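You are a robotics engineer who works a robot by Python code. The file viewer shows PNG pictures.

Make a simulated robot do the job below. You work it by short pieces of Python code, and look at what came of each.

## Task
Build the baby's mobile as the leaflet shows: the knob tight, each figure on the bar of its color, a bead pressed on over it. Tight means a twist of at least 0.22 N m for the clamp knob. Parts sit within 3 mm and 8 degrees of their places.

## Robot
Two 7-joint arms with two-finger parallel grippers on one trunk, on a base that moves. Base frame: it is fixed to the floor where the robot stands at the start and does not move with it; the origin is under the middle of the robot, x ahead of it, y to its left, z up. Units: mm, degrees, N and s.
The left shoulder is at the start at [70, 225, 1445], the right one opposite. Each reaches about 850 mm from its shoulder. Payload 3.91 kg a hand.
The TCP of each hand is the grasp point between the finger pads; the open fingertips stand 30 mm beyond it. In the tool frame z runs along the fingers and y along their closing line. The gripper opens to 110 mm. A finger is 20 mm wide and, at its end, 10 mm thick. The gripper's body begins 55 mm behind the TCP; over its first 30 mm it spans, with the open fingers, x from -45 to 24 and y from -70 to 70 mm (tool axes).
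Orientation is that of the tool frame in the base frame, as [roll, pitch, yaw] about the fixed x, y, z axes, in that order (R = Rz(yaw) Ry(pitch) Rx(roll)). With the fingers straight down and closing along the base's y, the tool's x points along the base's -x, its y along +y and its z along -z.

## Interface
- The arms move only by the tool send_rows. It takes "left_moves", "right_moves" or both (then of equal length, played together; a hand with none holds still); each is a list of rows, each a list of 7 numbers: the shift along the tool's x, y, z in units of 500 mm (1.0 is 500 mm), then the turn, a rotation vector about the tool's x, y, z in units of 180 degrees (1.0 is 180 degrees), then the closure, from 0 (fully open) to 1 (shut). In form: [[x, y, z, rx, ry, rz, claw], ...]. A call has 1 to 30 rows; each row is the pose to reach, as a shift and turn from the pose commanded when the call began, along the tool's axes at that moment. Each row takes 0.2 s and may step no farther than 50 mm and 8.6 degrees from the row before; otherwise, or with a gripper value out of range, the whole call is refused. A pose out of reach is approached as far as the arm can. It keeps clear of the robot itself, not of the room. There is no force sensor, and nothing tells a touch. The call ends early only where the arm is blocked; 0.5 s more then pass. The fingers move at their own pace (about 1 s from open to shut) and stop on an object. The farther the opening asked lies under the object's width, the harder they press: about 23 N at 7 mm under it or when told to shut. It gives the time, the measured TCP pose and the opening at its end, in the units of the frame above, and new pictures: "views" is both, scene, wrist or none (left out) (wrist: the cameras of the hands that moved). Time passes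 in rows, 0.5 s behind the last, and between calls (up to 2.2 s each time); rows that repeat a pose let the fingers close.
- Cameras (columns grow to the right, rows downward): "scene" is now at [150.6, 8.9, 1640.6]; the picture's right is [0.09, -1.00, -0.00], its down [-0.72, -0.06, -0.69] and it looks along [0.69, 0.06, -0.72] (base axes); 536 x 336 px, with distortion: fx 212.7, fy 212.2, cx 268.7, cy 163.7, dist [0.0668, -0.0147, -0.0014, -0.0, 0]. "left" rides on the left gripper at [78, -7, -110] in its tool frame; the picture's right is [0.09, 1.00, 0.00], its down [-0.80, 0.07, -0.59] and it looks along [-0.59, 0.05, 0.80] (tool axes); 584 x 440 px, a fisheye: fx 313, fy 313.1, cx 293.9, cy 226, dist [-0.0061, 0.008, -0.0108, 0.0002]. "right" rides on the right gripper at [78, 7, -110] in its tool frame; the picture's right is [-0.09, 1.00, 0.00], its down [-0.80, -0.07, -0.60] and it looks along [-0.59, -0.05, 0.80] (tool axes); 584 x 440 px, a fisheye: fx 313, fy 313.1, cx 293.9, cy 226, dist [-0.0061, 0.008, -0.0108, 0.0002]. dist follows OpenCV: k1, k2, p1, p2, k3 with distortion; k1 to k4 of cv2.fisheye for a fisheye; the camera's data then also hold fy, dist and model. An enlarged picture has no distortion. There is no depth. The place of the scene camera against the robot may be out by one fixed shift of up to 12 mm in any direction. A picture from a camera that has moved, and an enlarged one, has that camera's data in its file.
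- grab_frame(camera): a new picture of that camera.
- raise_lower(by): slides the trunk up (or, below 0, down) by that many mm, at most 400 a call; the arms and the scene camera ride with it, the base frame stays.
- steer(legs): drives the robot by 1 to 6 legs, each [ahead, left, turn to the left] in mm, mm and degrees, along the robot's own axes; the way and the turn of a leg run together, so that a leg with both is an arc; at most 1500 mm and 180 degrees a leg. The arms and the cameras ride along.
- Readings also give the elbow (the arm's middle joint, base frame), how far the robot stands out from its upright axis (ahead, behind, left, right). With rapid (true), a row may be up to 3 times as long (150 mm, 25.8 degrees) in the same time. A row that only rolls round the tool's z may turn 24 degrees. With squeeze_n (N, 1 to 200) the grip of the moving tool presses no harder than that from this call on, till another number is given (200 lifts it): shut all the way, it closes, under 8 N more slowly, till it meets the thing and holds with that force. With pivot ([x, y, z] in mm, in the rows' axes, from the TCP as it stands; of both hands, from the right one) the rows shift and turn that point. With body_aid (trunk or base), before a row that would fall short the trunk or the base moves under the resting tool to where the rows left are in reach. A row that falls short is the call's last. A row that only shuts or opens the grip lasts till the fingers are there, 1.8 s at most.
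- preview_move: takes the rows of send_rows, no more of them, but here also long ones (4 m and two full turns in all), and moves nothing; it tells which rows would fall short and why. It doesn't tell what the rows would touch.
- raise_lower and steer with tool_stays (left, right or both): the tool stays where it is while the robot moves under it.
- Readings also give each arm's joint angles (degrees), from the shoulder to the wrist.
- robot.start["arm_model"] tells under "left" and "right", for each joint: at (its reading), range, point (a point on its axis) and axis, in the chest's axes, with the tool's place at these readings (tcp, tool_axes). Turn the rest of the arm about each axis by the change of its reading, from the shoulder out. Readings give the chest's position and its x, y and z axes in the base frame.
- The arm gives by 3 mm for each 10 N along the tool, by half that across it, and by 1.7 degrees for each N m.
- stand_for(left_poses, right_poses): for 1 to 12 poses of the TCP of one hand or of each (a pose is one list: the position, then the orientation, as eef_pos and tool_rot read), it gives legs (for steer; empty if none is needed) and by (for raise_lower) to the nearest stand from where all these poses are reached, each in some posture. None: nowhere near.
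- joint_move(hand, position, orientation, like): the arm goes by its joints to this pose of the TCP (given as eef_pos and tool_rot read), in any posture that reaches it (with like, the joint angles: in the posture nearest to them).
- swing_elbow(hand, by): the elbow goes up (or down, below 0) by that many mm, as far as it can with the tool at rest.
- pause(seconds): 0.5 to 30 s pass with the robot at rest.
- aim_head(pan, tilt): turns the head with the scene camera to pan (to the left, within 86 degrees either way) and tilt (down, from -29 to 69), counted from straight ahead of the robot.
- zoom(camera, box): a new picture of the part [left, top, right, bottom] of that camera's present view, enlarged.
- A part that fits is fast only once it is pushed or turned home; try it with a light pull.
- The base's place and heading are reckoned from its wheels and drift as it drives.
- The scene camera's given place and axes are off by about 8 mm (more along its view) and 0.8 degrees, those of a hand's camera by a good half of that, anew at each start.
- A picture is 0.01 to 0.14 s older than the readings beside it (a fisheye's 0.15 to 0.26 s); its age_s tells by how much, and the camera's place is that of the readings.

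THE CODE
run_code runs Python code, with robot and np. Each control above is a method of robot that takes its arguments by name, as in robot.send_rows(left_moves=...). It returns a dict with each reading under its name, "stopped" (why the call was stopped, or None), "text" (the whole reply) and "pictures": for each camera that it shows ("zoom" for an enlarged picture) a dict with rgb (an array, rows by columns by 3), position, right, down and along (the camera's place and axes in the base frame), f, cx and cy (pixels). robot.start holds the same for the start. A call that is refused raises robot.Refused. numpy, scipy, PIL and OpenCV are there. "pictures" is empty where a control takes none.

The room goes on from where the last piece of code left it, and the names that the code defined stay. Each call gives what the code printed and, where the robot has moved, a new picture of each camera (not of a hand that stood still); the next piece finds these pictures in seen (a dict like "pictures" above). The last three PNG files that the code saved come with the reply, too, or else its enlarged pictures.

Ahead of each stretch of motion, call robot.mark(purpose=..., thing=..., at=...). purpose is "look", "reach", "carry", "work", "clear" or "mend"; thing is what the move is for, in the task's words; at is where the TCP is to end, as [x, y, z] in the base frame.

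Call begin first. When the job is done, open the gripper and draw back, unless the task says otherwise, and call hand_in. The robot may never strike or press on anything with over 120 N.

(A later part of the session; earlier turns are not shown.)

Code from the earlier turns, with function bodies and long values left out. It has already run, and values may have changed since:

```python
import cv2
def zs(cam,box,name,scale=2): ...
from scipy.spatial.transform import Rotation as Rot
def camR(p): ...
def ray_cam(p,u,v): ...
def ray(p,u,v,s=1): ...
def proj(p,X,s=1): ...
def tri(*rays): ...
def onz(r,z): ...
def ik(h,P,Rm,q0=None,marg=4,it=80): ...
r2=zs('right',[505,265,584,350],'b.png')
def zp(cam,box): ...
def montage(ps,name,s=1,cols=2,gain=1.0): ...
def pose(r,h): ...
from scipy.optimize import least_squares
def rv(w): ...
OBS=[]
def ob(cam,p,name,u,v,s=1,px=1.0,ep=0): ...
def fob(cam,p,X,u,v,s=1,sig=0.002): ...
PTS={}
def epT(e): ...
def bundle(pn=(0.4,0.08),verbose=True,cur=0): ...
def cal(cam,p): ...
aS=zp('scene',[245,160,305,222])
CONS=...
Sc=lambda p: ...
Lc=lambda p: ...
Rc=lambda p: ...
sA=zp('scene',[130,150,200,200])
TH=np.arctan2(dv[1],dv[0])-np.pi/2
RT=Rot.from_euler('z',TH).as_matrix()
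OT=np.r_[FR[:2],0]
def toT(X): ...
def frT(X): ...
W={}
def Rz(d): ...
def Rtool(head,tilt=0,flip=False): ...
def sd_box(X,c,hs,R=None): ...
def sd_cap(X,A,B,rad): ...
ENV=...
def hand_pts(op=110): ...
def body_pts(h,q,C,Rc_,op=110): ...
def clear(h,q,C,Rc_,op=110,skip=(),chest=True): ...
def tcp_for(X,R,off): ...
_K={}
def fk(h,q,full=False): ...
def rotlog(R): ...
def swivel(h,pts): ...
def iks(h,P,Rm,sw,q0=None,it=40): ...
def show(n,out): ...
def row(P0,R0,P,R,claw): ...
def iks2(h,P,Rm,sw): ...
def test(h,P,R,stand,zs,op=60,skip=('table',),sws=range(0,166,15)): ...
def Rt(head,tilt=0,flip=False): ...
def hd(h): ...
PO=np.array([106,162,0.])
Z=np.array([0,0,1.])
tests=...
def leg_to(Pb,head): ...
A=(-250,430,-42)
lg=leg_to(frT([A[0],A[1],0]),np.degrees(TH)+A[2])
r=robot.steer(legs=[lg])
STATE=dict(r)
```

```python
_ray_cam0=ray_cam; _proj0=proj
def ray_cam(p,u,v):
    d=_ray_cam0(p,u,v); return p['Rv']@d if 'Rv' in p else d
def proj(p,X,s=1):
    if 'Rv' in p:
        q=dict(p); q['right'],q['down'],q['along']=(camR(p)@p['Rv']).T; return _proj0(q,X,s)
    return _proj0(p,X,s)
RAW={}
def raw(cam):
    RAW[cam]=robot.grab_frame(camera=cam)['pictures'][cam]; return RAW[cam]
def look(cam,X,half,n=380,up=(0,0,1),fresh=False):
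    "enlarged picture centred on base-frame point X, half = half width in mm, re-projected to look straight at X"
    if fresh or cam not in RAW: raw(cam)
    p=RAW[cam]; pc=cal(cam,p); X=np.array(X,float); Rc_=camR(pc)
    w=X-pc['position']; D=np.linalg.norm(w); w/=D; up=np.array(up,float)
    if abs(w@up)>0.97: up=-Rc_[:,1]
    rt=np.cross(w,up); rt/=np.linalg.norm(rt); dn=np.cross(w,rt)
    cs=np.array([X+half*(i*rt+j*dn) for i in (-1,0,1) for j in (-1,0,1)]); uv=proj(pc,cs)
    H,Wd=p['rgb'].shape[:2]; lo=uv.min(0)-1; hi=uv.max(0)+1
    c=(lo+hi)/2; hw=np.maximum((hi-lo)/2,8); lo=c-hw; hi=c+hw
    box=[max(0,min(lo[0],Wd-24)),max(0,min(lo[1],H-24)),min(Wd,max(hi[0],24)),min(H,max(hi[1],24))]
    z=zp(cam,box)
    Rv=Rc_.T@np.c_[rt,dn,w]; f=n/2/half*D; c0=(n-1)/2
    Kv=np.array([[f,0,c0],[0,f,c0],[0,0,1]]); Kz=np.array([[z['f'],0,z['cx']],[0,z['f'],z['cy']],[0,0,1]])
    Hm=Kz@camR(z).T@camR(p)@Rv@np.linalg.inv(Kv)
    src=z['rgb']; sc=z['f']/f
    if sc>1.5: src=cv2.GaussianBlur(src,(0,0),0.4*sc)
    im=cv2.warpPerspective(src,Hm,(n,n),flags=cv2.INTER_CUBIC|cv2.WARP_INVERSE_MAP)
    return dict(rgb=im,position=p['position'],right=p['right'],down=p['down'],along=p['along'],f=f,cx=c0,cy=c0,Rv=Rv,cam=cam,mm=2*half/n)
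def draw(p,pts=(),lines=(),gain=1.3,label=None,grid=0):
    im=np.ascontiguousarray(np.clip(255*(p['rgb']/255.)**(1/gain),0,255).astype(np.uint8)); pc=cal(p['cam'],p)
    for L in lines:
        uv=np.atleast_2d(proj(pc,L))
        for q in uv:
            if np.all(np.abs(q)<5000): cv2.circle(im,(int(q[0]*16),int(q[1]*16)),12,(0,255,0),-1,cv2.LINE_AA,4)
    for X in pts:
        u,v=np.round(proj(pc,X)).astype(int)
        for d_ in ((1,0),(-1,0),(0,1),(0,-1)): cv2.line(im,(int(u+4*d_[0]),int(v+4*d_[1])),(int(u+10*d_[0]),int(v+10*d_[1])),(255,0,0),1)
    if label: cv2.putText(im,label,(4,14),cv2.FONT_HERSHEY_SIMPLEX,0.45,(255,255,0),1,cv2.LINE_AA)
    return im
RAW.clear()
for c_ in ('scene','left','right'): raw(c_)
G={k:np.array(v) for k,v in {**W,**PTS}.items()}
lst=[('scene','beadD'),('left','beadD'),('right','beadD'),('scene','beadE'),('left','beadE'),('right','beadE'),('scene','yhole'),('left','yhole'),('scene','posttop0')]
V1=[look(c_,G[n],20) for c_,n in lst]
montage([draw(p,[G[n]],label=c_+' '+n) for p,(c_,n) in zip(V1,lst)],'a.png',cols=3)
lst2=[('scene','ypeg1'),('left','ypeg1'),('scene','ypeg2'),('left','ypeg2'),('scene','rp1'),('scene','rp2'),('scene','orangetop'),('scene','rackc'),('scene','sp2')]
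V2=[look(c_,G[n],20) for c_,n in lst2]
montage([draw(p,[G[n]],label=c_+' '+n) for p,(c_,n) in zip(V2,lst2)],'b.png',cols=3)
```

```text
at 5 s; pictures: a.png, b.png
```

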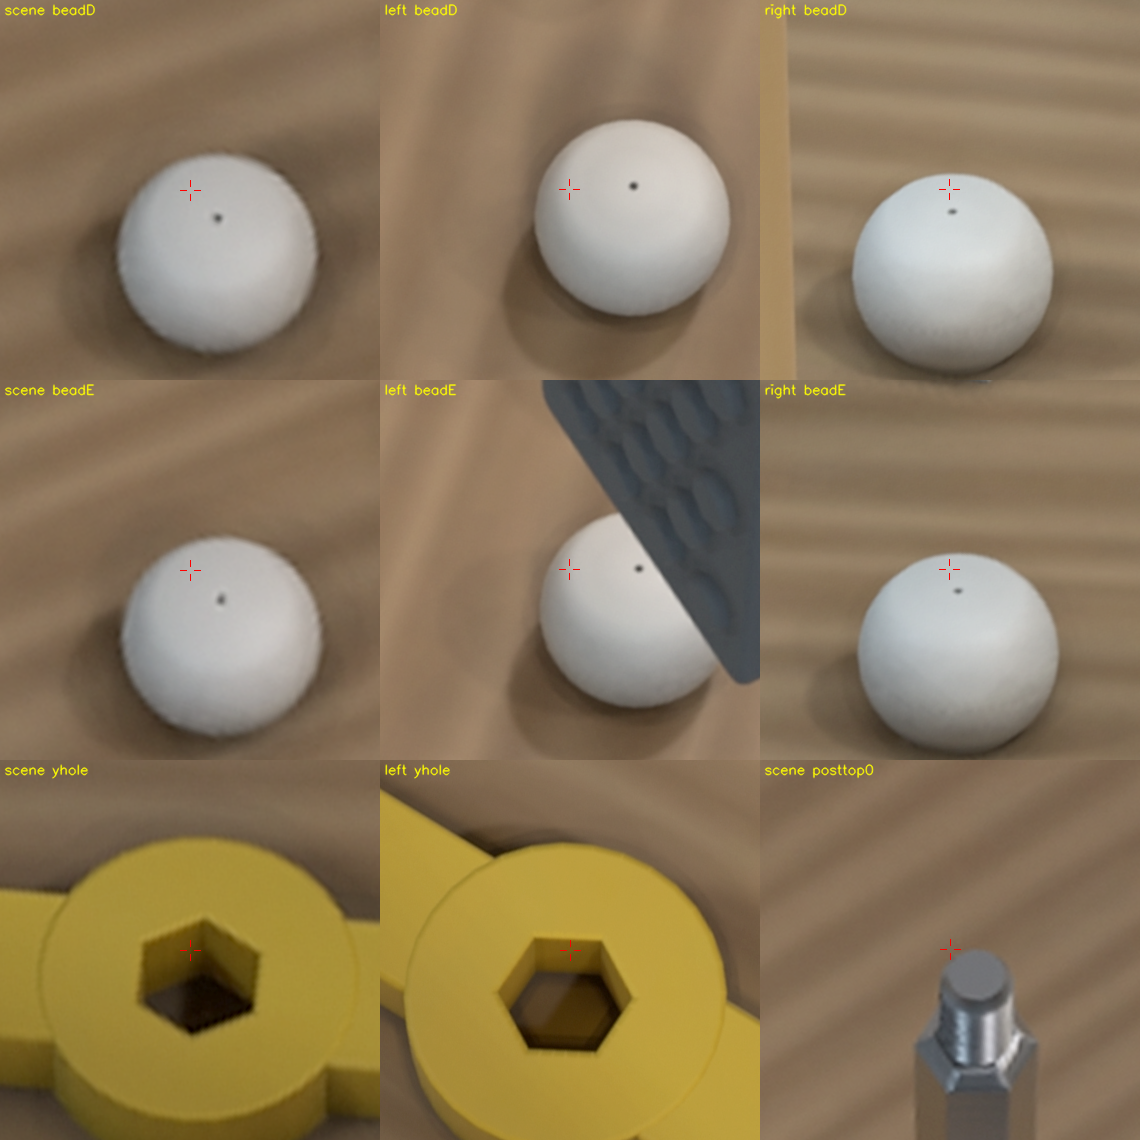

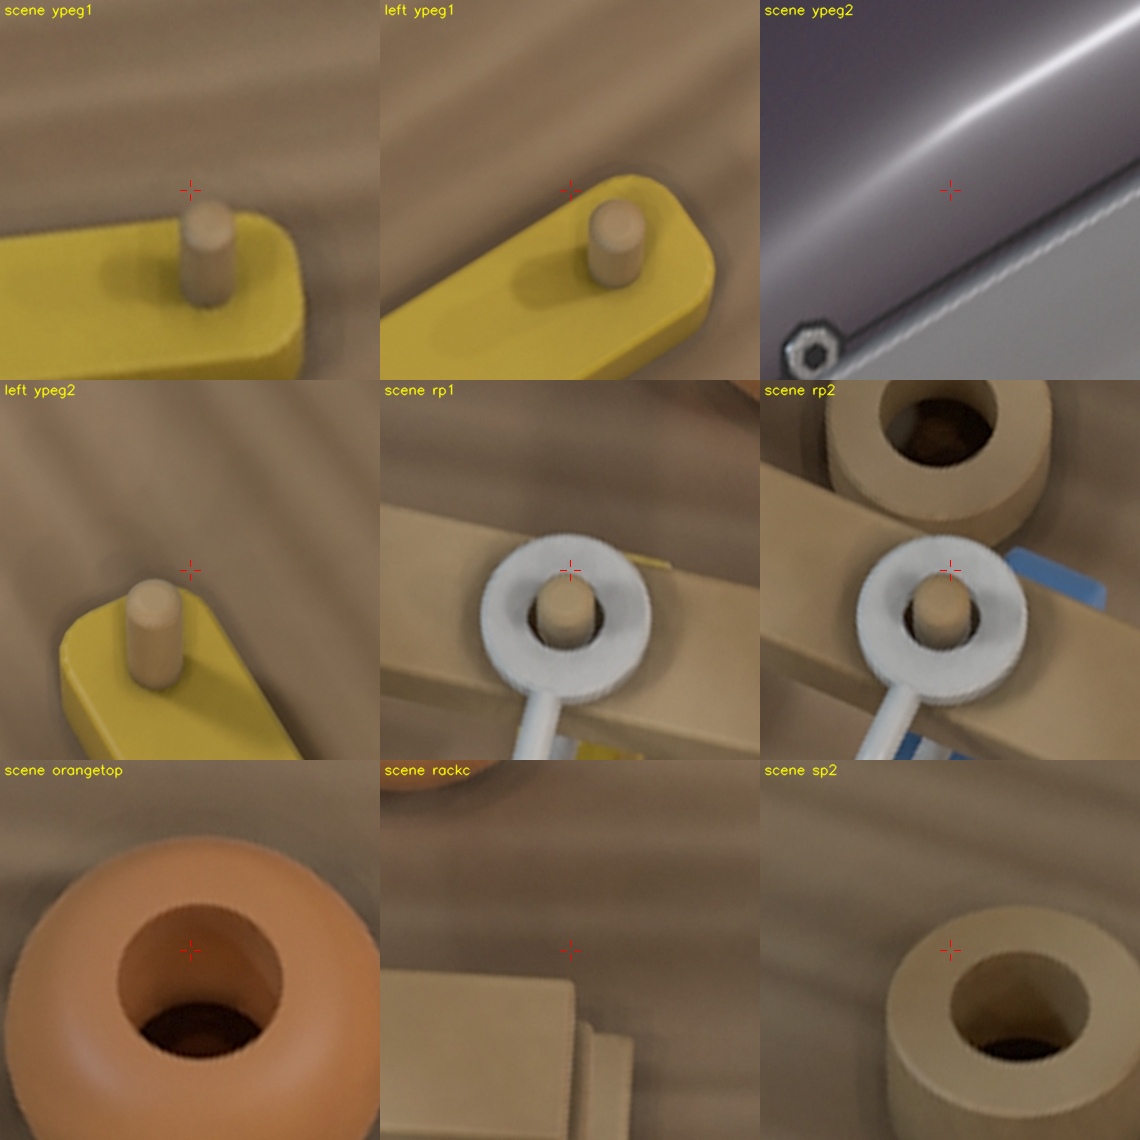

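```python
EPOCH=1
def obm(V,cols,name,u,v,mm=0.15,ep=None):
    n=V[0]['rgb'].shape[0]; p=V[int(v//n)*cols+int(u//n)]
    ob(p['cam'],p,name,u%n,v%n,1,px=1,ep=EPOCH if ep is None else ep)
    D=p['f']*p['mm']; OBS[-1]['sig']=mm/D
for nm,u,v in [('beadD',217.5,218),('beadD',633.5,186),('beadD',952,211.5),('beadE',221,599.5),('beadE',639,568.5),('beadE',958,591),('yhole',199,976),('yhole',565.5,994)]: obm(V1,3,nm,u,v)
obm(V1,3,'posttop0',976,979,0.25)
for nm,u,v in [('ypeg1',207,220),('ypeg1',617,221),('ypeg2',154,599),('rp1',566,597),('rp2',941,596),('orangetop',200,982),('rackc',574,980),('sp2',1020,1007)]: obm(V2,3,nm,u,v,0.25)
ob('scene',aS,'beadD',323,217,2,px=1.5); ob('scene',aS,'beadE',398,152,2,px=1.5); ob('right',r2,'ypeg2',1016,209,2,px=2)
ob('scene',sA,'greentop',411,347,2); ob('scene',sA,'beadF',375,267,2)
G['leafBL']=W['leafBL']
lst3=[('scene','greentop'),('left','greentop'),('scene','beadF'),('left','sp2'),('scene','leafBL'),('left','leafBL'),('right','posttop0'),('left','posttop0'),('right','rackc')]
V3=[]
for c_,n in lst3:
    try: V3.append(look(c_,G[n],35))
    except Exception as ex: print(c_,n,ex); V3.append(V3[-1])
montage([draw(p,[G[n]],label=c_+' '+n) for p,(c_,n) in zip(V3,lst3)],'a.png',cols=3)
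CONS.append(lambda P:[(P['beadA'][2]-P[k][2])/0.2 for k in ('beadD','beadE','beadF') if k in P])
CONS.append(lambda P:[(P['ypeg1'][2]-P['ypeg2'][2])/0.3])
bundle(cur=1)
```

```text
scene [7.52 7.44 2.61] [-0.64  0.52 -0.41] sd [3.08 2.68 2.13] [0.19 0.2  0.14]
left [-1.37 -2.31  2.06] [ 0.01  0.05 -0.06] sd [0.63 0.57 0.49] [0.2  0.2  0.13]
right [ 0.75 -1.1  -0.34] [0.11 0.42 0.25] sd [0.49 0.48 0.5 ] [0.16 0.14 0.1 ]
beadA [464.55 200.76 773.73] sd [0.98 1.14 1.1 ] res [0.31 0.02 0.11]
beadB [387.08 315.41 773.73] sd [1.36 1.42 1.11] res [0.12 0.05]
beadC [504.44 336.79 773.73] sd [1.24 1.27 1.12] res [0.11 0.07]
beadD [823.17 117.28 773.73] sd [1.01 0.74 1.11] res [0.05 0.03 0.08 0.4 ]
beadE [866.88  85.65 773.76] sd [1.14 0.78 1.09] res [0.02 0.04 0.08 0.25]
leaf1 [849.61 434.54 845.37] sd [4.06 4.41 2.85] res [1.   0.16]
leaf2 [882.46 337.62 846.97] sd [4.48 3.91 2.88] res [0.85 0.14]
leaf3 [842.69 323.41 771.31] sd [4.55 4.1  3.57] res [0.92 0.17]
orangetop [614.7  195.93 789.12] sd [0.88 0.86 1.68] res [0.61 0.17 0.09]
posttop0 [ 695.63   -2.27 1039.22] sd [1.25 1.09 1.53] res [0.33 0.73 0.02]
rackc [565.5  127.92 886.91] sd [0.82 0.91 0.79] res [0.86 0.26 0.16 0.07]
rackc2 [551.62 117.64 886.72] sd [0.91 0.97 0.76] res [0.19 0.41 0.26]
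rp1 [535.13 155.14 896.54] sd [0.85 0.96 0.76] res [0.19 0.34 0.2  0.1 ]
rp2 [505.89 195.82 896.54] sd [0.91 1.02 0.79] res [0.24 0.17 0.6  0.01]
rp3 [476.61 236.14 896.52] sd [1.04 1.13 0.81] res [0.29 0.05]
rp4 [447.42 276.52 896.54] sd [1.15 1.23 0.82] res [0.09 0.02]
rp5 [418.03 317.   896.55] sd [1.28 1.34 0.81] res [0.15 0.03]
yhole [745.26 294.12 770.98] sd [0.87 0.97 1.6 ] res [0.2  0.12 0.69 0.02 0.02]
ypeg1 [809.26 205.09 784.14] sd [1.   0.75 1.49] res [0.14 0.33 0.03 0.02]
ypeg2 [681.46 383.44 784.14] sd [0.91 1.41 1.51] res [0.02 0.31]
finger res [0.5  0.52 0.74 0.52 0.95 0.37 0.25 1.03] cost 12.197401817396168 {0: (array([2.48, 3.23]), np.float64(0.279364702348211))}
at 5 s; pictures: a.png
```

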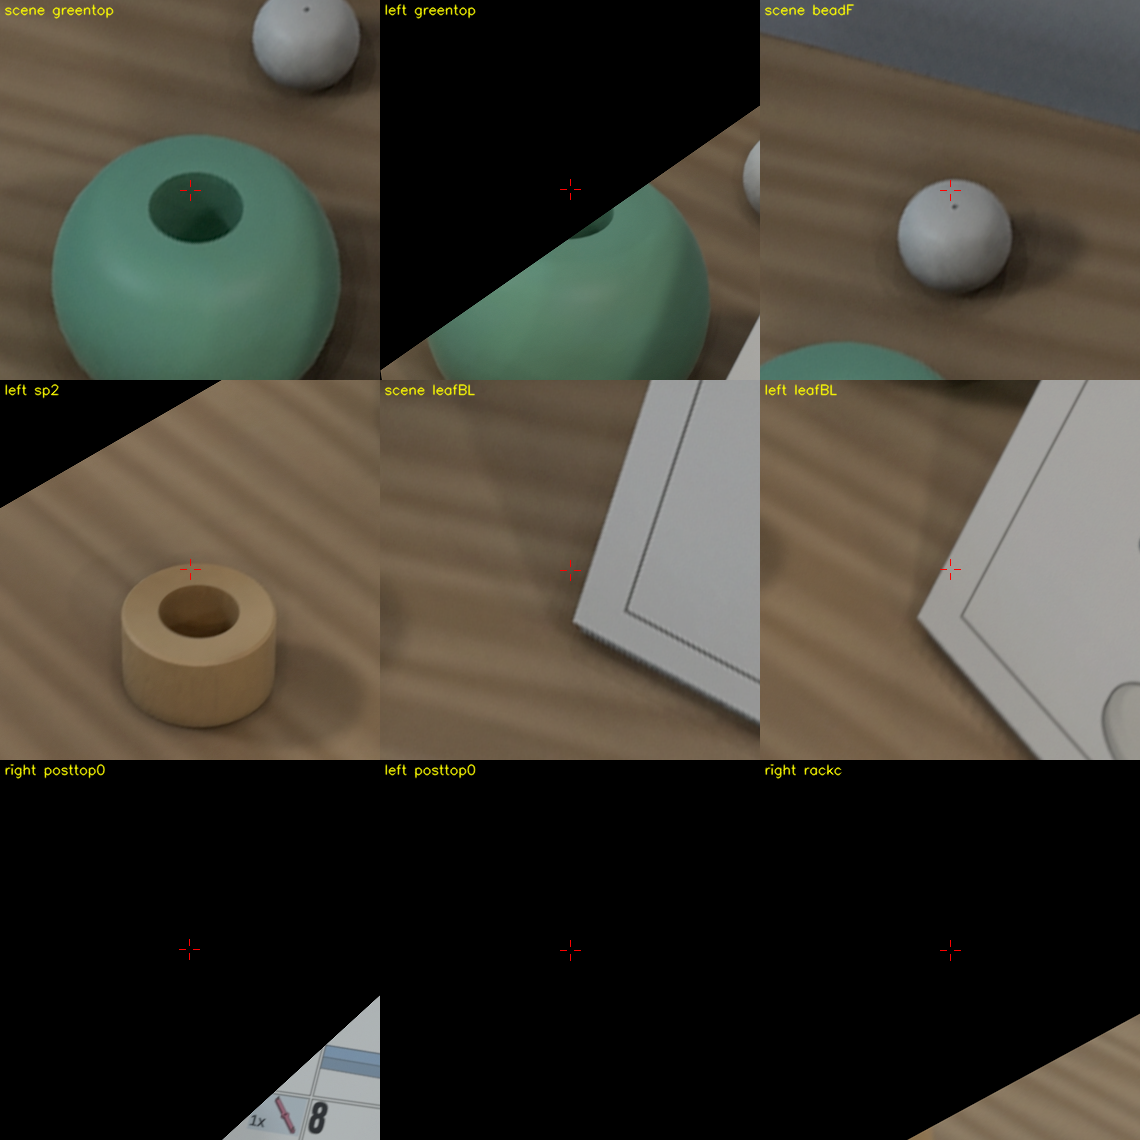

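```python
for nm,u,v in [('greentop',196,207.5),('beadF',955,206.5),('sp2',198.5,611),('leafI',626,610.5),('leafI',962,617)]: obm(V3,3,nm,u,v,0.25)
bundle(cur=1,verbose=False)
def retable():
    global RT,OT,TH
    dv=PTS['rp5']-PTS['rp1']; TH=np.arctan2(dv[1],dv[0])-np.pi/2; RT=Rot.from_euler('z',TH).as_matrix()
    OT=np.r_[(PTS['rp1']-RT@np.array([67.5,383.5,0]))[:2],0]
retable()
for k in ('greentop','beadF','sp2','orangetop','posttop0','yhole','ypeg1','ypeg2','beadD','leafI'): print(k,PTS[k],toT(PTS[k]))
from scipy.ndimage import map_coordinates, gaussian_filter
def circle(C,rad,n=48,a0=0,a1=360,R=np.eye(3)):
    t=np.radians(np.linspace(a0,a1,n,endpoint=(a1-a0)<360)); P=np.c_[np.cos(t),np.sin(t),0*t]; T=np.c_[-np.sin(t),np.cos(t),0*t]
    return np.array(C)+rad*P@R.T, T@R.T
def seg(A,B,n=12,m=0.1):
    A=np.array(A,float);B=np.array(B,float); t=np.linspace(m,1-m,n)[:,None]; return A+t*(B-A), np.tile((B-A)/np.linalg.norm(B-A),(n,1))
def ellip(C,rad,hh,cam,n=60,a0=0,a1=360):
    "outline of a spheroid; angle 0 = picture right, 90 = up"
    S=np.array([rad,rad,hh]); o=(cam-C)/S; D=np.linalg.norm(o); w=o/D; rt=np.cross([0,0,1.],w); rt/=np.linalg.norm(rt); up=np.cross(w,rt)
    P,T=circle(w/D,np.sqrt(1-1/D**2),n,a0,a1,np.c_[rt,up,w]); return C+P*S,T*S
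def cyl(A,B,rad,cam,n=12,sides=(-1,1)):
    A=np.array(A,float);B=np.array(B,float); e=np.cross(B-A,cam-A); e/=np.linalg.norm(e)
    return cat(*[seg(A+s*rad*e,B+s*rad*e,n,0) for s in sides])
def cat(*a): return np.vstack([x[0] for x in a]),np.vstack([x[1] for x in a])
def fit(views,model,x0,sd=None,rng=(2.5,1.2,0.6,0.4),name=None,cols=3,thr=3,quiet=False):
    "model(x,campos,k)->(points,tangents); finds the strongest edge along each normal"
    x=np.array(x0,float); x0=x.copy(); sd=np.full(len(x),50.) if sd is None else np.array(sd,float)
    pcs=[cal(p['cam'],p) for p in views]; ims=[gaussian_filter(p['rgb'].astype(float),(1,1,0)) for p in views]
    for rg in rng:
        data=[]
        for k,(p,pc,im) in enumerate(zip(views,pcs,ims)):
            P,T=model(x,pc['position'],k); uv=proj(pc,P); t=proj(pc,P+0.05*T)-uv; t/=np.linalg.norm(t,axis=1)[:,None]; nr=np.c_[-t[:,1],t[:,0]]
            L=max(rg/p['mm'],3); s=np.arange(-L-1,L+1.01,0.25); Q=uv[:,None]+s[None,:,None]*nr[:,None]
            pr=sum(np.stack([map_coordinates(im[...,c],[Q[...,1]+j*t[:,1:2],Q[...,0]+j*t[:,0:1]],order=1,mode='nearest') for c in range(3)],-1) for j in (-2,0,2))/3
            g=np.linalg.norm(pr[:,8:]-pr[:,:-8],axis=2); ss=s[4:-4]; j=(g*np.exp(-0.3*(ss/L)**2)).argmax(1); gm=g[np.arange(len(j)),j]
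            wgt=np.clip(g-0.7*gm[:,None],0,None)*(np.abs(ss[None]-ss[j][:,None])<4); off=(wgt*ss).sum(1)/np.maximum(wgt.sum(1),1e-9)
            n_=im.shape[0]; ok=(gm>thr)&(j>0)&(j<len(ss)-1)&(uv.min(1)>3)&(uv.max(1)<n_-3)
            data.append((uv+off[:,None]*nr,nr,ok))
        def res(x,raw=False):
            r=[((proj(pc,model(x,pc['position'],k)[0])-d[0])*d[1]).sum(1)[d[2]]*p['mm'] for k,(p,pc,d) in enumerate(zip(views,pcs,data))]
            return r if raw else np.r_[np.concatenate(r),(x-x0)/sd*0.3]
        x=least_squares(res,x,loss='cauchy',f_scale=max(0.08,rg/5)).x
    r=res(x,True)
    if not quiet: print('fit',x,'inliers',[(int((np.abs(a)<0.25).sum()),len(d[2]),round(float(np.median(np.abs(a))),2) if len(a) else None) for a,d in zip(r,data)])
    ims=[draw(p,lines=[model(x,pc['position'],k)[0]],label=p['cam']) for k,(p,pc) in enumerate(zip(views,pcs))]
    if name: montage(ims,name,cols=cols)
    fit.ims=ims
    return x
gt=PTS['greentop']; ot=PTS['orangetop']; pt=PTS['posttop0']
vg=[look('scene',gt-[0,0,18],36,n=560)]
def mball(x,cam,k): 
    C=x[:3]; return cat(ellip(C,x[3],x[4],cam),circle(C+[0,0,x[5]],x[6],30))
xg=fit(vg,mball,[*(gt-[0,0,22]),26.5,23.5,22,8.7],sd=[9,9,.3,9,9,9,9]); i1=fit.ims
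vo=[look('scene',ot-[0,0,14],30,n=560)]
xo=fit(vo,mball,[*(ot-[0,0,16]),20.5,18,16,8.7],sd=[9,9,.3,9,9,9,9]); i2=fit.ims
vp=[look('scene',pt-[0,0,45],30,n=560),look('left',pt-[0,0,260],95,n=560)]
montage(i1+i2+[draw(p,[pt-[0,0,z] for z in (0,10,20,70,80,90,250,260)]) for p in vp],'a.png',cols=2)
```

```text
greentop [782.64 607.44 798.62] [533.06 604.59 798.62]
beadF [840.28 658.35 773.57] [609.6  612.03 773.57]
sp2 [713.11 550.01 775.15] [443.06 598.85 775.15]
orangetop [614.65 196.17 788.83] [155.79 369.99 788.83]
posttop0 [ 696.23   -2.07 1038.87] [ 105.62  161.57 1038.87]
yhole [745.26 294.54 770.37] [319.27 373.07 770.37]
ypeg1 [809.26 205.33 783.72] [318.79 263.28 783.72]
ypeg2 [681.36 384.1  783.73] [320.04 483.09 783.73]
beadD [823.04 117.47 773.57] [278.43 184.03 773.57]
leafI [770.53 509.24 770.5 ] [465.65 532.15 770.5 ]
fit [783.83 609.71 776.62  26.94  26.53  19.93   8.71] inliers [(89, 90, 0.03)]
fit [615.06 196.77 772.83  20.92  21.07  15.45   8.72] inliers [(90, 90, 0.03)]
at 5 s; pictures: a.png
```

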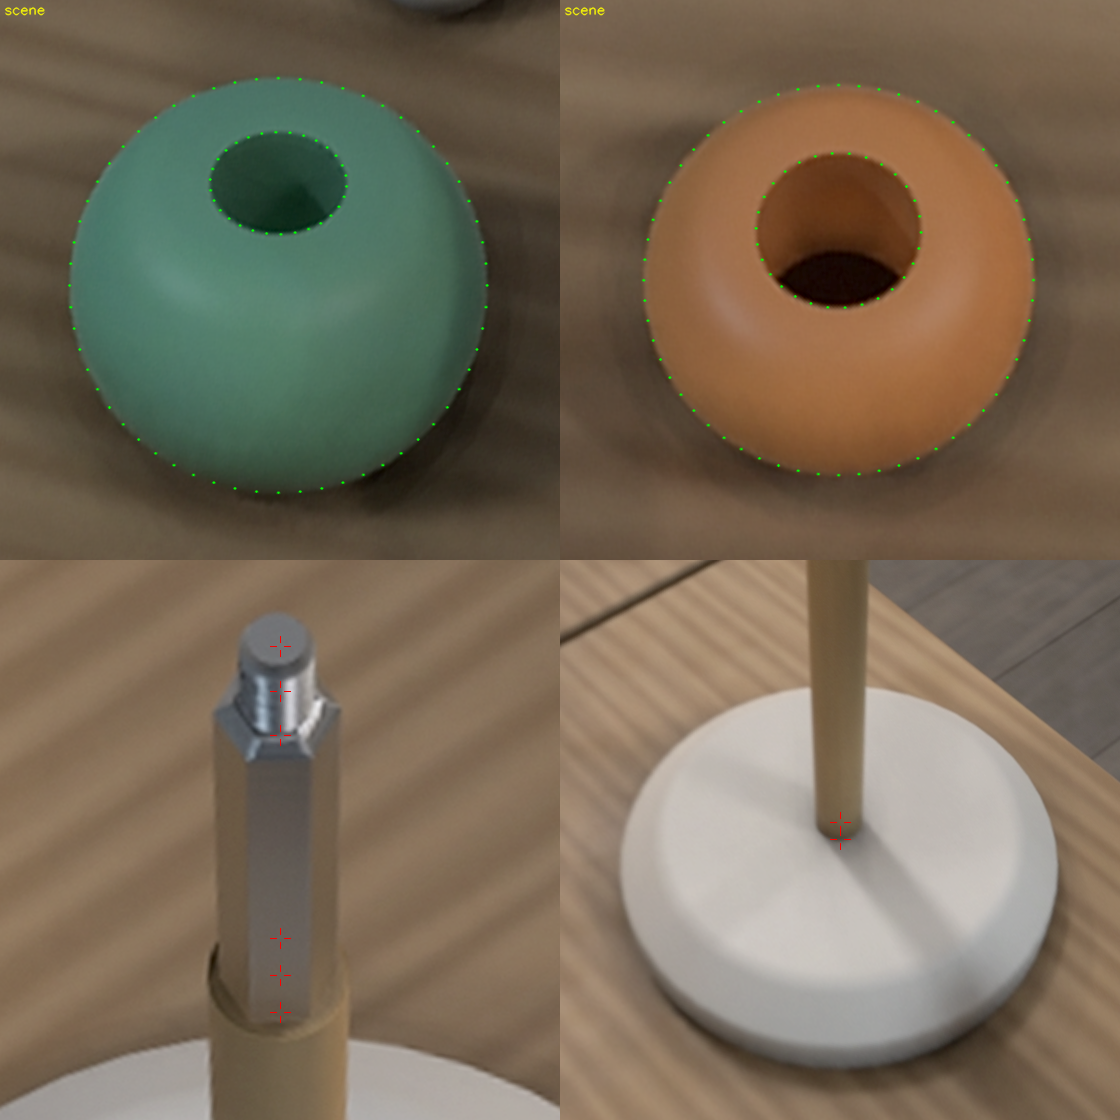

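```python
def hexv(C,af,yaw):
    "corners of a hexagon whose flats face yaw (deg), across flats af"
    t=np.radians(yaw+30+60*np.arange(6)); return np.array(C)+af/np.sqrt(3)*np.c_[np.cos(t),np.sin(t),0*t]
vp=[look('scene',pt-[0,0,45],30,n=560),look('left',pt-[0,0,260],95,n=560),look('right',pt-[0,0,260],95,n=560),look('scene',pt-[0,0,260],95,n=560)]
def azi(cam,C): return np.degrees(np.arctan2(cam[1]-C[1],cam[0]-C[0]))
def mpost(x,cam,k):
    C=np.array([x[0],x[1],0]); az=azi(cam,C)
    if k==0:
        hv=hexv(C,x[4],x[5]); an=(x[5]+30+60*np.arange(6)-az+180)%360-180
        a0=(X5+30+60*np.arange(6)-AZ0+180)%360-180
        ed=[seg(hv[i]+Z*960,hv[i]+Z*1015,14) for i in range(6) if abs(a0[i])<110]
        return cat(circle(C+Z*x[2],3.3,12,az+110,az+250),*ed,circle(C+Z*x[6],x[3],14,az-75,az+75),cyl(C+Z*925,C+Z*948,x[3],cam))
    return cat(cyl(C+Z*790,C+Z*860,x[3],cam),circle(C+Z*x[7],x[3],12,az-70,az+70),circle(C+Z*x[9],x[8],24,az-60,az+60),circle(C+Z*(x[9]+x[10]),x[8],24,az+110,az+250))
AZ0=azi(RAW['scene']['position'],pt); X5=AZ0-2; print(AZ0,np.degrees(TH))
xp=fit(vp,mpost,[pt[0],pt[1],1039,8,11.9,X5,953,777,75,758,9],sd=[2,2,1,1,1,5,5,5,5,1,3],name='a.png',cols=2,rng=(1.5,1,0.6))
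print('hex flats face (table frame)',(xp[5]-np.degrees(TH))%60)
```

```text
-178.35066748760542 35.90565926139502
fit [ 697.24   -1.76 1037.89    7.86   11.5  -174.87  957.02  778.41   73.89  753.67   16.82] inliers [(97, 106, 0.08), (11, 84, 0.44), (38, 84, 0.18), (38, 84, 0.17)]
hex flats face (table frame) 29.226854070190086
at 5 s; pictures: a.png
```

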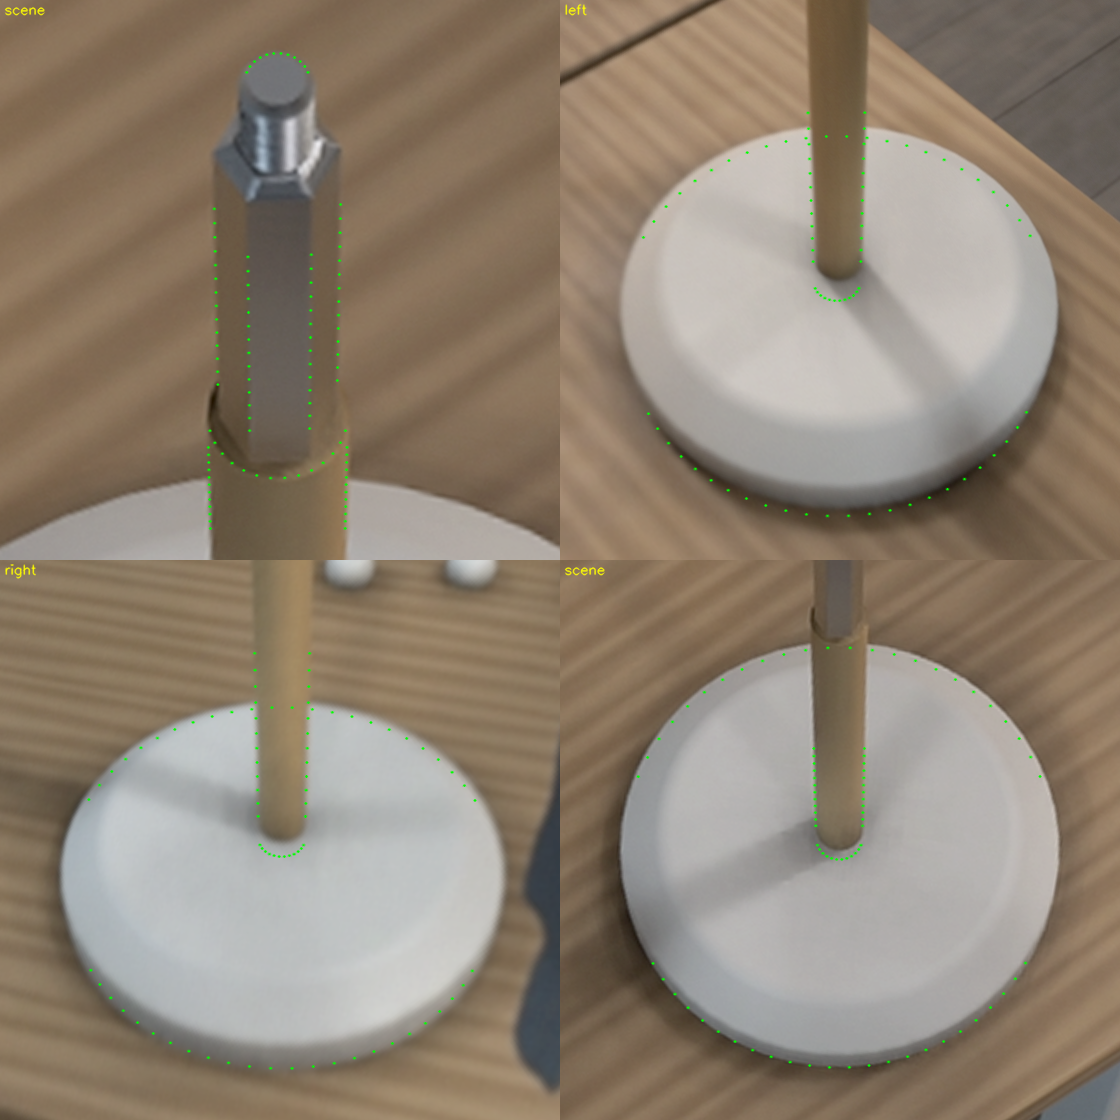

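```python
xp=fit(vp,mpost,[xp[0],xp[1],xp[2],7.86,11.5,xp[5],957,787,74,757.5,17],sd=[2,2,2,1,1,5,5,5,5,3,3],name='a.png',cols=2,rng=(2.5,1.5,1,0.6))
print('hex flats face (table frame)',(xp[5]-np.degrees(TH))%60, toT([xp[0],xp[1],0]))
```

```text
fit [ 696.47   -1.87 1039.37    7.87   11.51 -175.52  958.52  789.52   74.73  762.69   12.14] inliers [(96, 106, 0.08), (55, 84, 0.16), (12, 84, 0.51), (67, 84, 0.08)]
hex flats face (table frame) 28.5736346252898 [105.92 161.6    0.  ]
at 5 s; pictures: a.png
```

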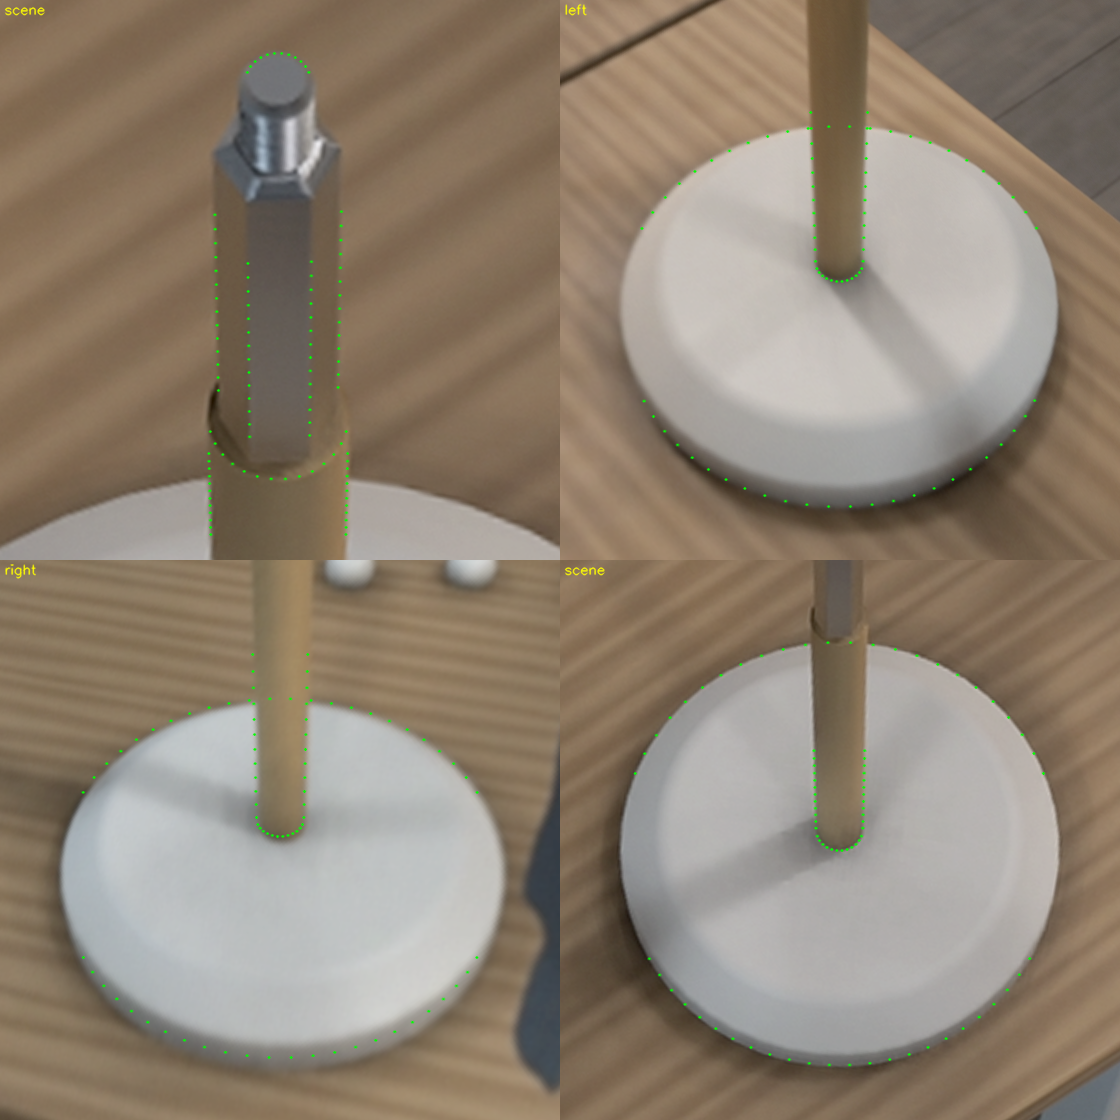

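```python
from scipy.spatial.transform import Slerp
POST=np.array([696.6,-1.8,0]); ZTOP=1039.; ZSH=958.5; ZB=788.5; HEXY=29.0
def chestT(st=None):
    st=st or STATE; M=np.array(st['chest axes'],float).T; U,S,Vt=np.linalg.svd(M)
    return toT(st['chest position']),RT.T@U@Vt
def RB(head,tilt=0,flip=False): return RT@Rt(head,tilt,flip)     # table heading -> base-frame rotation
CMD={h:pose(STATE,h) for h in ('left','right')}; CLAW={'left':0.,'right':0.}
def cl(mm): return float(np.clip(1-mm/110.,0,1))
def plan(h,wps,v=45,w=7.8,n=None,start=None,blend=40,ease=True,vend=None):
    "wps: (P,R,claw) in the base frame; gives poses per row along a path with rounded corners and eased ends"
    P0,R0,c0=start or (*CMD[h],CLAW[h]); Ps=[P0]+[np.array(x[0],float) for x in wps]; Rs=[R0]+[x[1] for x in wps]; cs=[c0]+[x[2] for x in wps]
    for i in range(1,len(Rs)):
        if Rs[i] is None: Rs[i]=Rs[i-1]
        if cs[i] is None: cs[i]=cs[i-1]
    vs=[(x[3] if len(x)>3 else v) for x in wps]
    dur=[max(np.linalg.norm(Ps[i+1]-Ps[i])/vs[i],np.degrees(np.linalg.norm(rotlog(Rs[i].T@Rs[i+1])))/w,0.3) for i in range(len(wps))]
    T=np.r_[0,np.cumsum(dur)]; sig=0.55 if ease else 0.01; pad=1.0 if ease else 0
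    N=int(np.ceil(T[-1]+pad)) if n is None else n
    tt=np.linspace(-pad/2,T[-1]+pad/2,N+1)[1:]; sl=Slerp(T,Rot.from_matrix(np.array(Rs))); out=[]
    ks=np.linspace(-1,1,9)*pad/2; kw=np.ones(9)/9
    for t in tt:
        ts=np.clip(t+ks,0,T[-1]); P=np.array([np.interp(ts,T,np.array(Ps)[:,j])@kw for j in range(3)])
        out.append((P,sl(ts).mean().as_matrix(),float(np.interp(ts,T,cs)@kw)))
    out[-1]=(Ps[-1],Rs[-1],cs[-1]); return out
def sim(h,poses,q=None,dz=0,skip=('table',),verbose=True,st=None):
    C,Rc_=chestT(st); C=C+[0,0,dz]; q=np.array((st or STATE)[h+'_joint angles'] if q is None else q,float); worst=[]; rg=_K[h][7]; mm=999
    for k,(P,R,c) in enumerate(poses):
        q,e=ik(h,(toT(P)-C)@Rc_,Rc_.T@RT.T@R,q,marg=2)
        worst.append((clear(h,q,C,Rc_,110*(1-c),skip)[0],k,round(e,1))); mm=min(mm,np.min(np.minimum(q-rg[:,0],rg[:,1]-q)))
    if verbose: print(h,len(poses),'rows; worst',min(worst),'max err',max(x[2] for x in worst),'limit margin',round(mm),'end q',np.round(q),'swivel',round(swivel(h,fk(h,q,True)[2])))
    return q
def rows_of(h,poses): return [row(*CMD[h],P,R,c) for P,R,c in poses]
def report(r,hs=('left','right')):
    print('t',r['clock'],'stopped',r['stopped'],'chest z',r['chest position'][2])
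    for h in hs:
        P,R=pose(r,h); q=np.array(r[h+'_joint angles'])
        print(' ',h,'T',toT(P),'err',P-CMD[h][0],np.degrees(rotlog(R@CMD[h][1].T)),'open',r[h+'_opening'],'q',np.round(q),'sw',round(swivel(h,fk(h,q,True)[2])))
LOG=[]
def run(left=None,right=None,quiet=False,**kw):
    global STATE
    ps={h:list(p) for h,p in (('left',left),('right',right)) if p}; N=max(len(p) for p in ps.values())
    for p in ps.values(): p+=[p[-1]]*(N-len(p))
    nch=(N+29)//30; cut=np.linspace(0,N,nch+1).astype(int)
    for i,j in zip(cut[:-1],cut[1:]):
        r=robot.send_rows(**{h+'_moves':rows_of(h,p[i:j]) for h,p in ps.items()},**kw); STATE=dict(r); RAW.clear()
        for h,p in ps.items(): CMD[h]=p[j-1][:2]; CLAW[h]=p[j-1][2]
        LOG.append((r['clock'],{h:CMD[h] for h in CMD},{h:pose(r,h) for h in CMD}))
        if r['stopped'] or 'short' in r['text']: print(r['text']); break
    if not quiet: report(r,list(ps))
    return r
def prev(**ps):
    print(robot.preview_move(**{h+'_moves':rows_of(h,p) for h,p in ps.items()})['text'])
def trunk(by,**kw):
    global STATE
    old={h:pose(STATE,h) for h in CMD}; r=robot.raise_lower(by=float(by),**kw); STATE=dict(r); RAW.clear()
    for h in CMD:
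        if kw.get('tool_stays') not in (h,'both'): CMD[h]=(CMD[h][0]+[0,0,by],CMD[h][1])
    report(r); return r
def mark(purpose,thing,P): robot.mark(purpose=purpose,thing=thing,at=[round(float(x),1) for x in P])
GREEN=np.array([783.3,608.8,777.2]); Rg=RB(-22,45); Pg=GREEN-Rg@[0,0,17]
pre=Pg-Rg[:,2]*55+[0,0,20]
pl=plan('left',[(frT([400,560,1010]),RB(-28,35),cl(95)),(pre+[0,0,115],Rg,cl(80))])
q1=sim('left',pl)
Rpark=RB(35,45); Ppark=frT([-58,47,1080])
pr=plan('right',[(Ppark,Rpark,0.)],n=len(pl)); sim('right',pr)
prev(left=pl,right=pr)
q2=sim('left',plan('left',[(Pg,Rg,cl(80))],start=(pre,Rg,cl(80))),q1,dz=-115)
Rp=RB(-55,45); hov=POST+Z*(ZTOP+20+8)-Rp@[0,0,17]
car=plan('left',[(frT([330,480,1000]),RB(-35,45),None),(hov+[0,0,15]-RT@hd(-55)*40,Rp,None),(hov,Rp,None)],start=(Pg+[0,0,115],Rg,cl(54)))
q3=sim('left',car,q2)
print(robot.preview_move(left_moves=rows_of('left',[pl[len(pl)//2],pl[-1]]+car))['text'])
```

```text
left 11 rows; worst ((26, 'chest', 'fore'), 6, np.float64(0.2)) max err 0.3 limit margin 10 end q [ 22.   5.  84.  70. -33. -53. -36.] swivel -58
right 11 rows; worst ((-15, 'chest', 'fore'), 5, np.float64(0.2)) max err 23.4 limit margin 2 end q [  -3.  -21.    8.  115.   59. -113. -142.] swivel -28
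right hand would fall short: row 9, 10, 11 (row 9: the arm would meet the robot's body; short by 7.0 mm and 5.0 degrees; another posture of the arm reaches the last pose; with body_aid the robot looks for a place from which the rows are in reach)
left 3 rows; worst ((18, 'leaf', 'hand'), 2, np.float64(0.1)) max err 0.2 limit margin 30 end q [ 23.  15.  80.  47. -25. -40. -43.] swivel -54
left 17 rows; worst ((-75, 'chest', 'fore'), 14, np.float64(0.2)) max err 0.2 limit margin 2 end q [-28. -21. -25. 120.  33. -47. -45.] swivel -17
every row is in reach
at 5 s; pictures: scene
```

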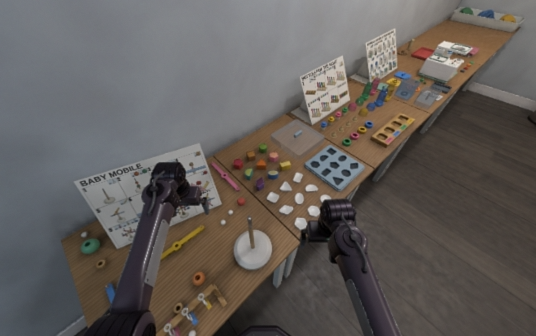

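```python
def opts(h,P,R,dz=0,op=60,skip=('table',),sws=range(0,151,15),pr=True,st=None):
    C,Rc_=chestT(st); C=C+[0,0,dz]; out={}
    for sw in sws:
        q,e,m=iks2(h,(toT(P)-C)@Rc_,Rc_.T@RT.T@R,sw)
        if e<1 and m>2: out[sw]=(q,m,clear(h,q,C,Rc_,op,skip))
    if pr:
        for sw,(q,m,c) in out.items(): print('  sw',sw,np.round(q),'marg',round(m),c[:2])
    return out
for hh,dist,z,t in ((20,210,1080,45),(10,210,1070,45),(35,200,1050,40)):
    P=frT(np.r_[(PO-dist*hd(hh))[:2],z]); R=RB(hh,t); print(hh,dist,z,t,toT(P)); opts('right',P,R,op=110,sws=range(0,91,15))
    print(robot.preview_move(right_moves=rows_of('right',plan('right',[(P,R,0.)])))['text'])
print('left pre'); o=opts('left',pre,Rg,dz=-115,op=80,sws=(0,15,30,45,60))
print('left hov'); o=opts('left',hov,Rp,op=54,sws=(0,15,30,45,60,75))
```

```text
20 210 1080 45 [ -91.34   90.18 1080.  ]
  sw 30 [-20.  28.   8. 125. -74. -24.  31.] marg 10 [(132, 'chest', 'hand'), (189, 'post', 'hand')]
  sw 45 [-21.  42.   0. 127. -61. -19.  36.] marg 17 [(132, 'chest', 'hand'), (189, 'post', 'hand')]
  sw 60 [-19.  56.  -9. 128. -48. -14.  41.] marg 16 [(132, 'chest', 'hand'), (189, 'post', 'hand')]
  sw 75 [ -9.  70. -26. 129. -34. -10.  47.] marg 15 [(132, 'chest', 'hand'), (189, 'post', 'hand')]
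  sw 90 [ 36.  80. -77. 129. -20.  -8.  53.] marg 15 [(132, 'chest', 'hand'), (189, 'post', 'hand')]
right hand would fall short: row 4, 5, 6, 7, 8, 9, 10, 11 (row 4: the arm would meet the robot's body; short by 12.0 mm and 7.0 degrees; another posture of the arm reaches the last pose; with body_aid the robot looks for a place from which the rows are in reach)
10 210 1070 45 [-100.81  125.53 1070.  ]
  sw 0 [-31.  -1.  17. 131. -79. -41.  17.] marg 5 [(51, 'chest', 'fore'), (187, 'post', 'hand')]
  sw 15 [-34.  13.  10. 132. -67. -35.  22.] marg 12 [(86, 'chest', 'j6'), (187, 'post', 'hand')]
  sw 30 [-35.  28.   4. 133. -55. -31.  27.] marg 11 [(86, 'chest', 'j6'), (187, 'post', 'hand')]
  sw 45 [-34.  42.  -4. 134. -42. -27.  33.] marg 10 [(86, 'chest', 'j6'), (187, 'post', 'hand')]
  sw 60 [-30.  57. -13. 134. -30. -24.  39.] marg 10 [(86, 'chest', 'j6'), (187, 'post', 'hand')]
  sw 75 [-17.  71. -32. 135. -18. -23.  45.] marg 9 [(86, 'chest', 'j6'), (187, 'post', 'hand')]
  sw 90 [ 34.  79. -87. 135.  -5. -22.  52.] marg 9 [(87, 'chest', 'j6'), (187, 'post', 'hand')]
every row is in reach
35 200 1050 40 [ -57.83   47.28 1050.  ]
  sw 45 [  3.  38. -11. 106. -78. -17.  26.] marg 6 [(178, 'post', 'hand'), (201, 'chest', 'hand')]
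  sw 60 [  9.  50. -25. 108. -66.  -8.  31.] marg 18 [(178, 'post', 'hand'), (201, 'chest', 'hand')]
  sw 75 [ 22.  61. -46. 110. -53.  -2.  38.] marg 31 [(178, 'post', 'hand'), (201, 'chest', 'hand')]
  sw 90 [ 49.  67. -80. 111. -38.   4.  45.] marg 33 [(178, 'post', 'hand'), (201, 'chest', 'hand')]
right hand would fall short: row 4, 6, 7, 8, 9, 10, 11, 12, 13 (row 4: the arm would meet the robot's body; short by 4.0 mm and 4.0 degrees; another posture of the arm reaches the last pose; with body_aid the robot looks for a place from which the rows are in reach)
left pre
  sw 0 [ -8.  24.  46.  69. -38. -26.  18.] marg 46 [(32, 'leaf', 'hand'), (111, 'beam', 'fore')]
  sw 15 [-14.  32.  36.  70. -34. -19.  30.] marg 50 [(32, 'leaf', 'hand'), (133, 'beam', 'fore')]
  sw 30 [-20.  40.  26.  71. -29. -14.  43.] marg 46 [(32, 'leaf', 'hand'), (160, 'beam', 'fore')]
  sw 45 [-24.  49.  17.  72. -22.  -9.  56.] marg 42 [(32, 'leaf', 'hand'), (186, 'beam', 'fore')]
  sw 60 [-27.  59.   6.  73. -13.  -6.  69.] marg 39 [(32, 'leaf', 'hand'), (191, 'wall', 'hand')]
left hov
  sw 0 [-21.  -6. -31. 120.  37. -51. -31.] marg 17 [(-35, 'chest', 'fore'), (28, 'post', 'hand')]
  sw 15 [-15.   6. -38. 120.  39. -55. -18.] marg 24 [(-11, 'chest', 'fore'), (28, 'post', 'hand')]
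  sw 30 [ -7.  17. -45. 120.  38. -59.  -3.] marg 24 [(11, 'chest', 'fore'), (28, 'post', 'hand')]
  sw 45 [  2.  28. -54. 120.  34. -63.  14.] marg 24 [(28, 'post', 'hand'), (35, 'chest', 'fore')]
  sw 60 [ 14.  37. -65. 121.  25. -66.  36.] marg 23 [(28, 'post', 'hand'), (52, 'chest', 'j5')]
  sw 75 [ 30.  43. -77. 121.  10. -68.  62.] marg 23 [(28, 'post', 'hand'), (73, 'chest', 'j5')]
at 5 s; pictures: scene
```

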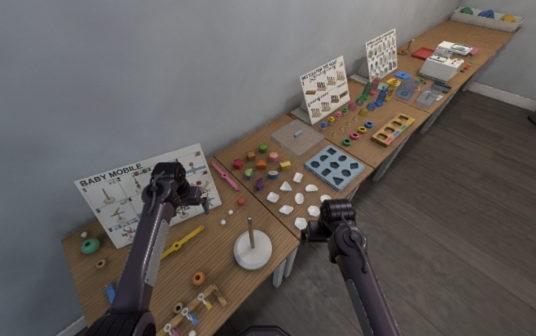

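```python
def jsim(h,q1,q0=None,op=None,dz=0,skip=('table',),held=None,st=None):
    C,Rc_=chestT(st); C=C+[0,0,dz]; q0=np.array((st or STATE)[h+'_joint angles'] if q0 is None else q0,float); w=[]; path=[]
    op=110*(1-CLAW[h]) if op is None else op
    for t in np.linspace(0,1,25):
        q=q0*(1-t)+np.array(q1)*t; w+=[(c,round(t,2)) for c in clear(h,q,C,Rc_,op,skip)[:2]]; p,R=fk(h,q); P=Rc_@p+C; R=Rc_@R
        path.append(np.r_[P,np.degrees(np.arccos(-R[2,2]))])
        if held is not None:
            X=held[:,:3]@R.T+P
            for n,f in ENV.items(): w.append(((round((f(X)-held[:,3]).min()),n,'held'),round(t,2)))
    seen_={}
    for c,t in sorted(w): seen_.setdefault(c[1],(c,float(t)))
    print(h,'joint path: worst',list(seen_.values())[:4]); print('   ',[tuple(int(v) for v in p) for p in path[::4]])
def qfor(h,P,R,sw,dz=0,st=None):
    C,Rc_=chestT(st); q,e,m=iks2(h,(toT(P)-C-[0,0,dz])@Rc_,Rc_.T@RT.T@R,sw); assert e<1 and m>1,(q,e,m); return q
def jm(h,P,R,q):
    global STATE
    r=robot.joint_move(hand=h,position=[float(x) for x in P],orientation=[float(x) for x in Rot.from_matrix(R).as_euler('xyz',degrees=True)],like=[float(x) for x in q])
    STATE=dict(r); RAW.clear(); CMD[h]=(np.array(P,float),R); LOG.append((r['clock'],{h:CMD[h] for h in CMD},{h:pose(r,h) for h in CMD}))
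    if r['stopped']: print(r['text'])
    report(r,[h]); return r
Ppark=frT(np.r_[(PO-210*hd(25))[:2],1075]); Rpark=RB(25,45); qr=qfor('right',Ppark,Rpark,45); print(qr); jsim('right',qr)
ql=qfor('left',pre+[0,0,115],Rg,40); print(ql); jsim('left',ql)
qh=qfor('left',hov,Rp,55); qg=qfor('left',Pg+[0,0,115],Rg,40); jsim('left',qh,qg,op=54,held=np.array([[0,0,17,27.]]))
```

```text
[-14.3   41.76  -1.3  120.75 -66.95 -14.78  32.79]
right joint path: worst [((62, 'chest', 'fore'), 0.0), ((151, 'base', 'hand'), 0.0), ((152, 'post', 'hand'), 0.79), ((162, 'toys', 'hand'), 0.21)]
    [(-85, 26, 966, 0), (-74, -22, 981, 15), (-57, -46, 1005, 27), (-41, -43, 1029, 36), (-36, -17, 1049, 42), (-49, 24, 1064, 44), (-84, 73, 1075, 44)]
[-23.04  46.04  19.89  71.73 -24.2  -10.3   51.29]
left joint path: worst [((52, 'leaf', 'hand'), 0.67), ((72, 'chest', 'fore'), 0.0), ((186, 'wall', 'hand'), 1.0)]
    [(300, 275, 971, 0), (347, 347, 929, 9), (388, 420, 905, 18), (422, 488, 900, 27), (450, 547, 909, 34), (472, 593, 932, 40), (487, 624, 963, 44)]
left joint path: worst [((-23, 'leaf', 'held'), 0.17), ((0, 'post', 'held'), 1.0), ((47, 'chest', 'j5'), 1.0), ((108, 'table', 'held'), 0.0)]
    [(523, 609, 904, 45), (510, 503, 913, 46), (468, 396, 931, 48), (399, 301, 959, 50), (308, 228, 994, 50), (205, 184, 1035, 48), (99, 171, 1079, 45)]
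at 5 s; pictures: none, as the robot has not moved
```

```python
mark('reach','the post (right hand ready beside the stand)',Ppark)
jm('right',Ppark,Rpark,qr)
mark('reach','green ball',Pg)
pl=plan('left',[(frT([385,560,1010]),RB(-28,35),cl(95)),(pre+[0,0,115],Rg,cl(80))])
r=run(left=pl); print(r['text'])
```

```text
t 8.2 stopped None chest z 1444.6
  right T [ -84.31   71.88 1074.7 ] err [ 0.82 -1.1  -0.3 ] [-0.12 -0.01 -0.18] open 110.1 q [-15.  43.  -2. 122. -66. -15.  33.] sw 46
t 12.3 stopped None chest z 1443.5
  left T [488.44 627.46 959.4 ] err [-0.78  3.24 -3.71] [-0.18 -0.15 -0.02] open 80.1 q [  8.  11.  69.  68. -41. -42. -11.] sw -34
clock: 12.3
left_eef_pos: [733.1, 599.8, 959.4]
left_tool_rot: [-179.7, 45.1, -165.9]
left_opening: 80.1
left_joint angles: [8.4, 11.4, 69.1, 68.5, -40.9, -41.9, -11.1]
left_elbow: [399.4, 293.0, 1154.2]
right_eef_pos: [595.3, -183.7, 1076.2]
right_tool_rot: [-179.9, 44.9, -119.2]
right_opening: 110.1
right_joint angles: [-14.6, 42.9, -1.6, 121.5, -66.0, -14.6, 33.4]
right_elbow: [226.5, -421.8, 1225.8]
left joints allow a turn about the tool's z of: [260.0, -350.0]
trunk travel left (down, up): [-940.0, 0.0]
robot x, y, heading: [243.3, 2.4, -6.9]
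stands out: [459.0, 265.0, 703.0, 506.0]
chest position: [247.7, 7.3, 1443.5]
chest axes: [[0.9931, -0.1175, -0.0022], [0.1175, 0.9931, -0.0006], [0.0023, 0.0003, 1.0]]
head pan, tilt: [-0.1, 48.1]
at 12 s; pictures: scene, right, left
```

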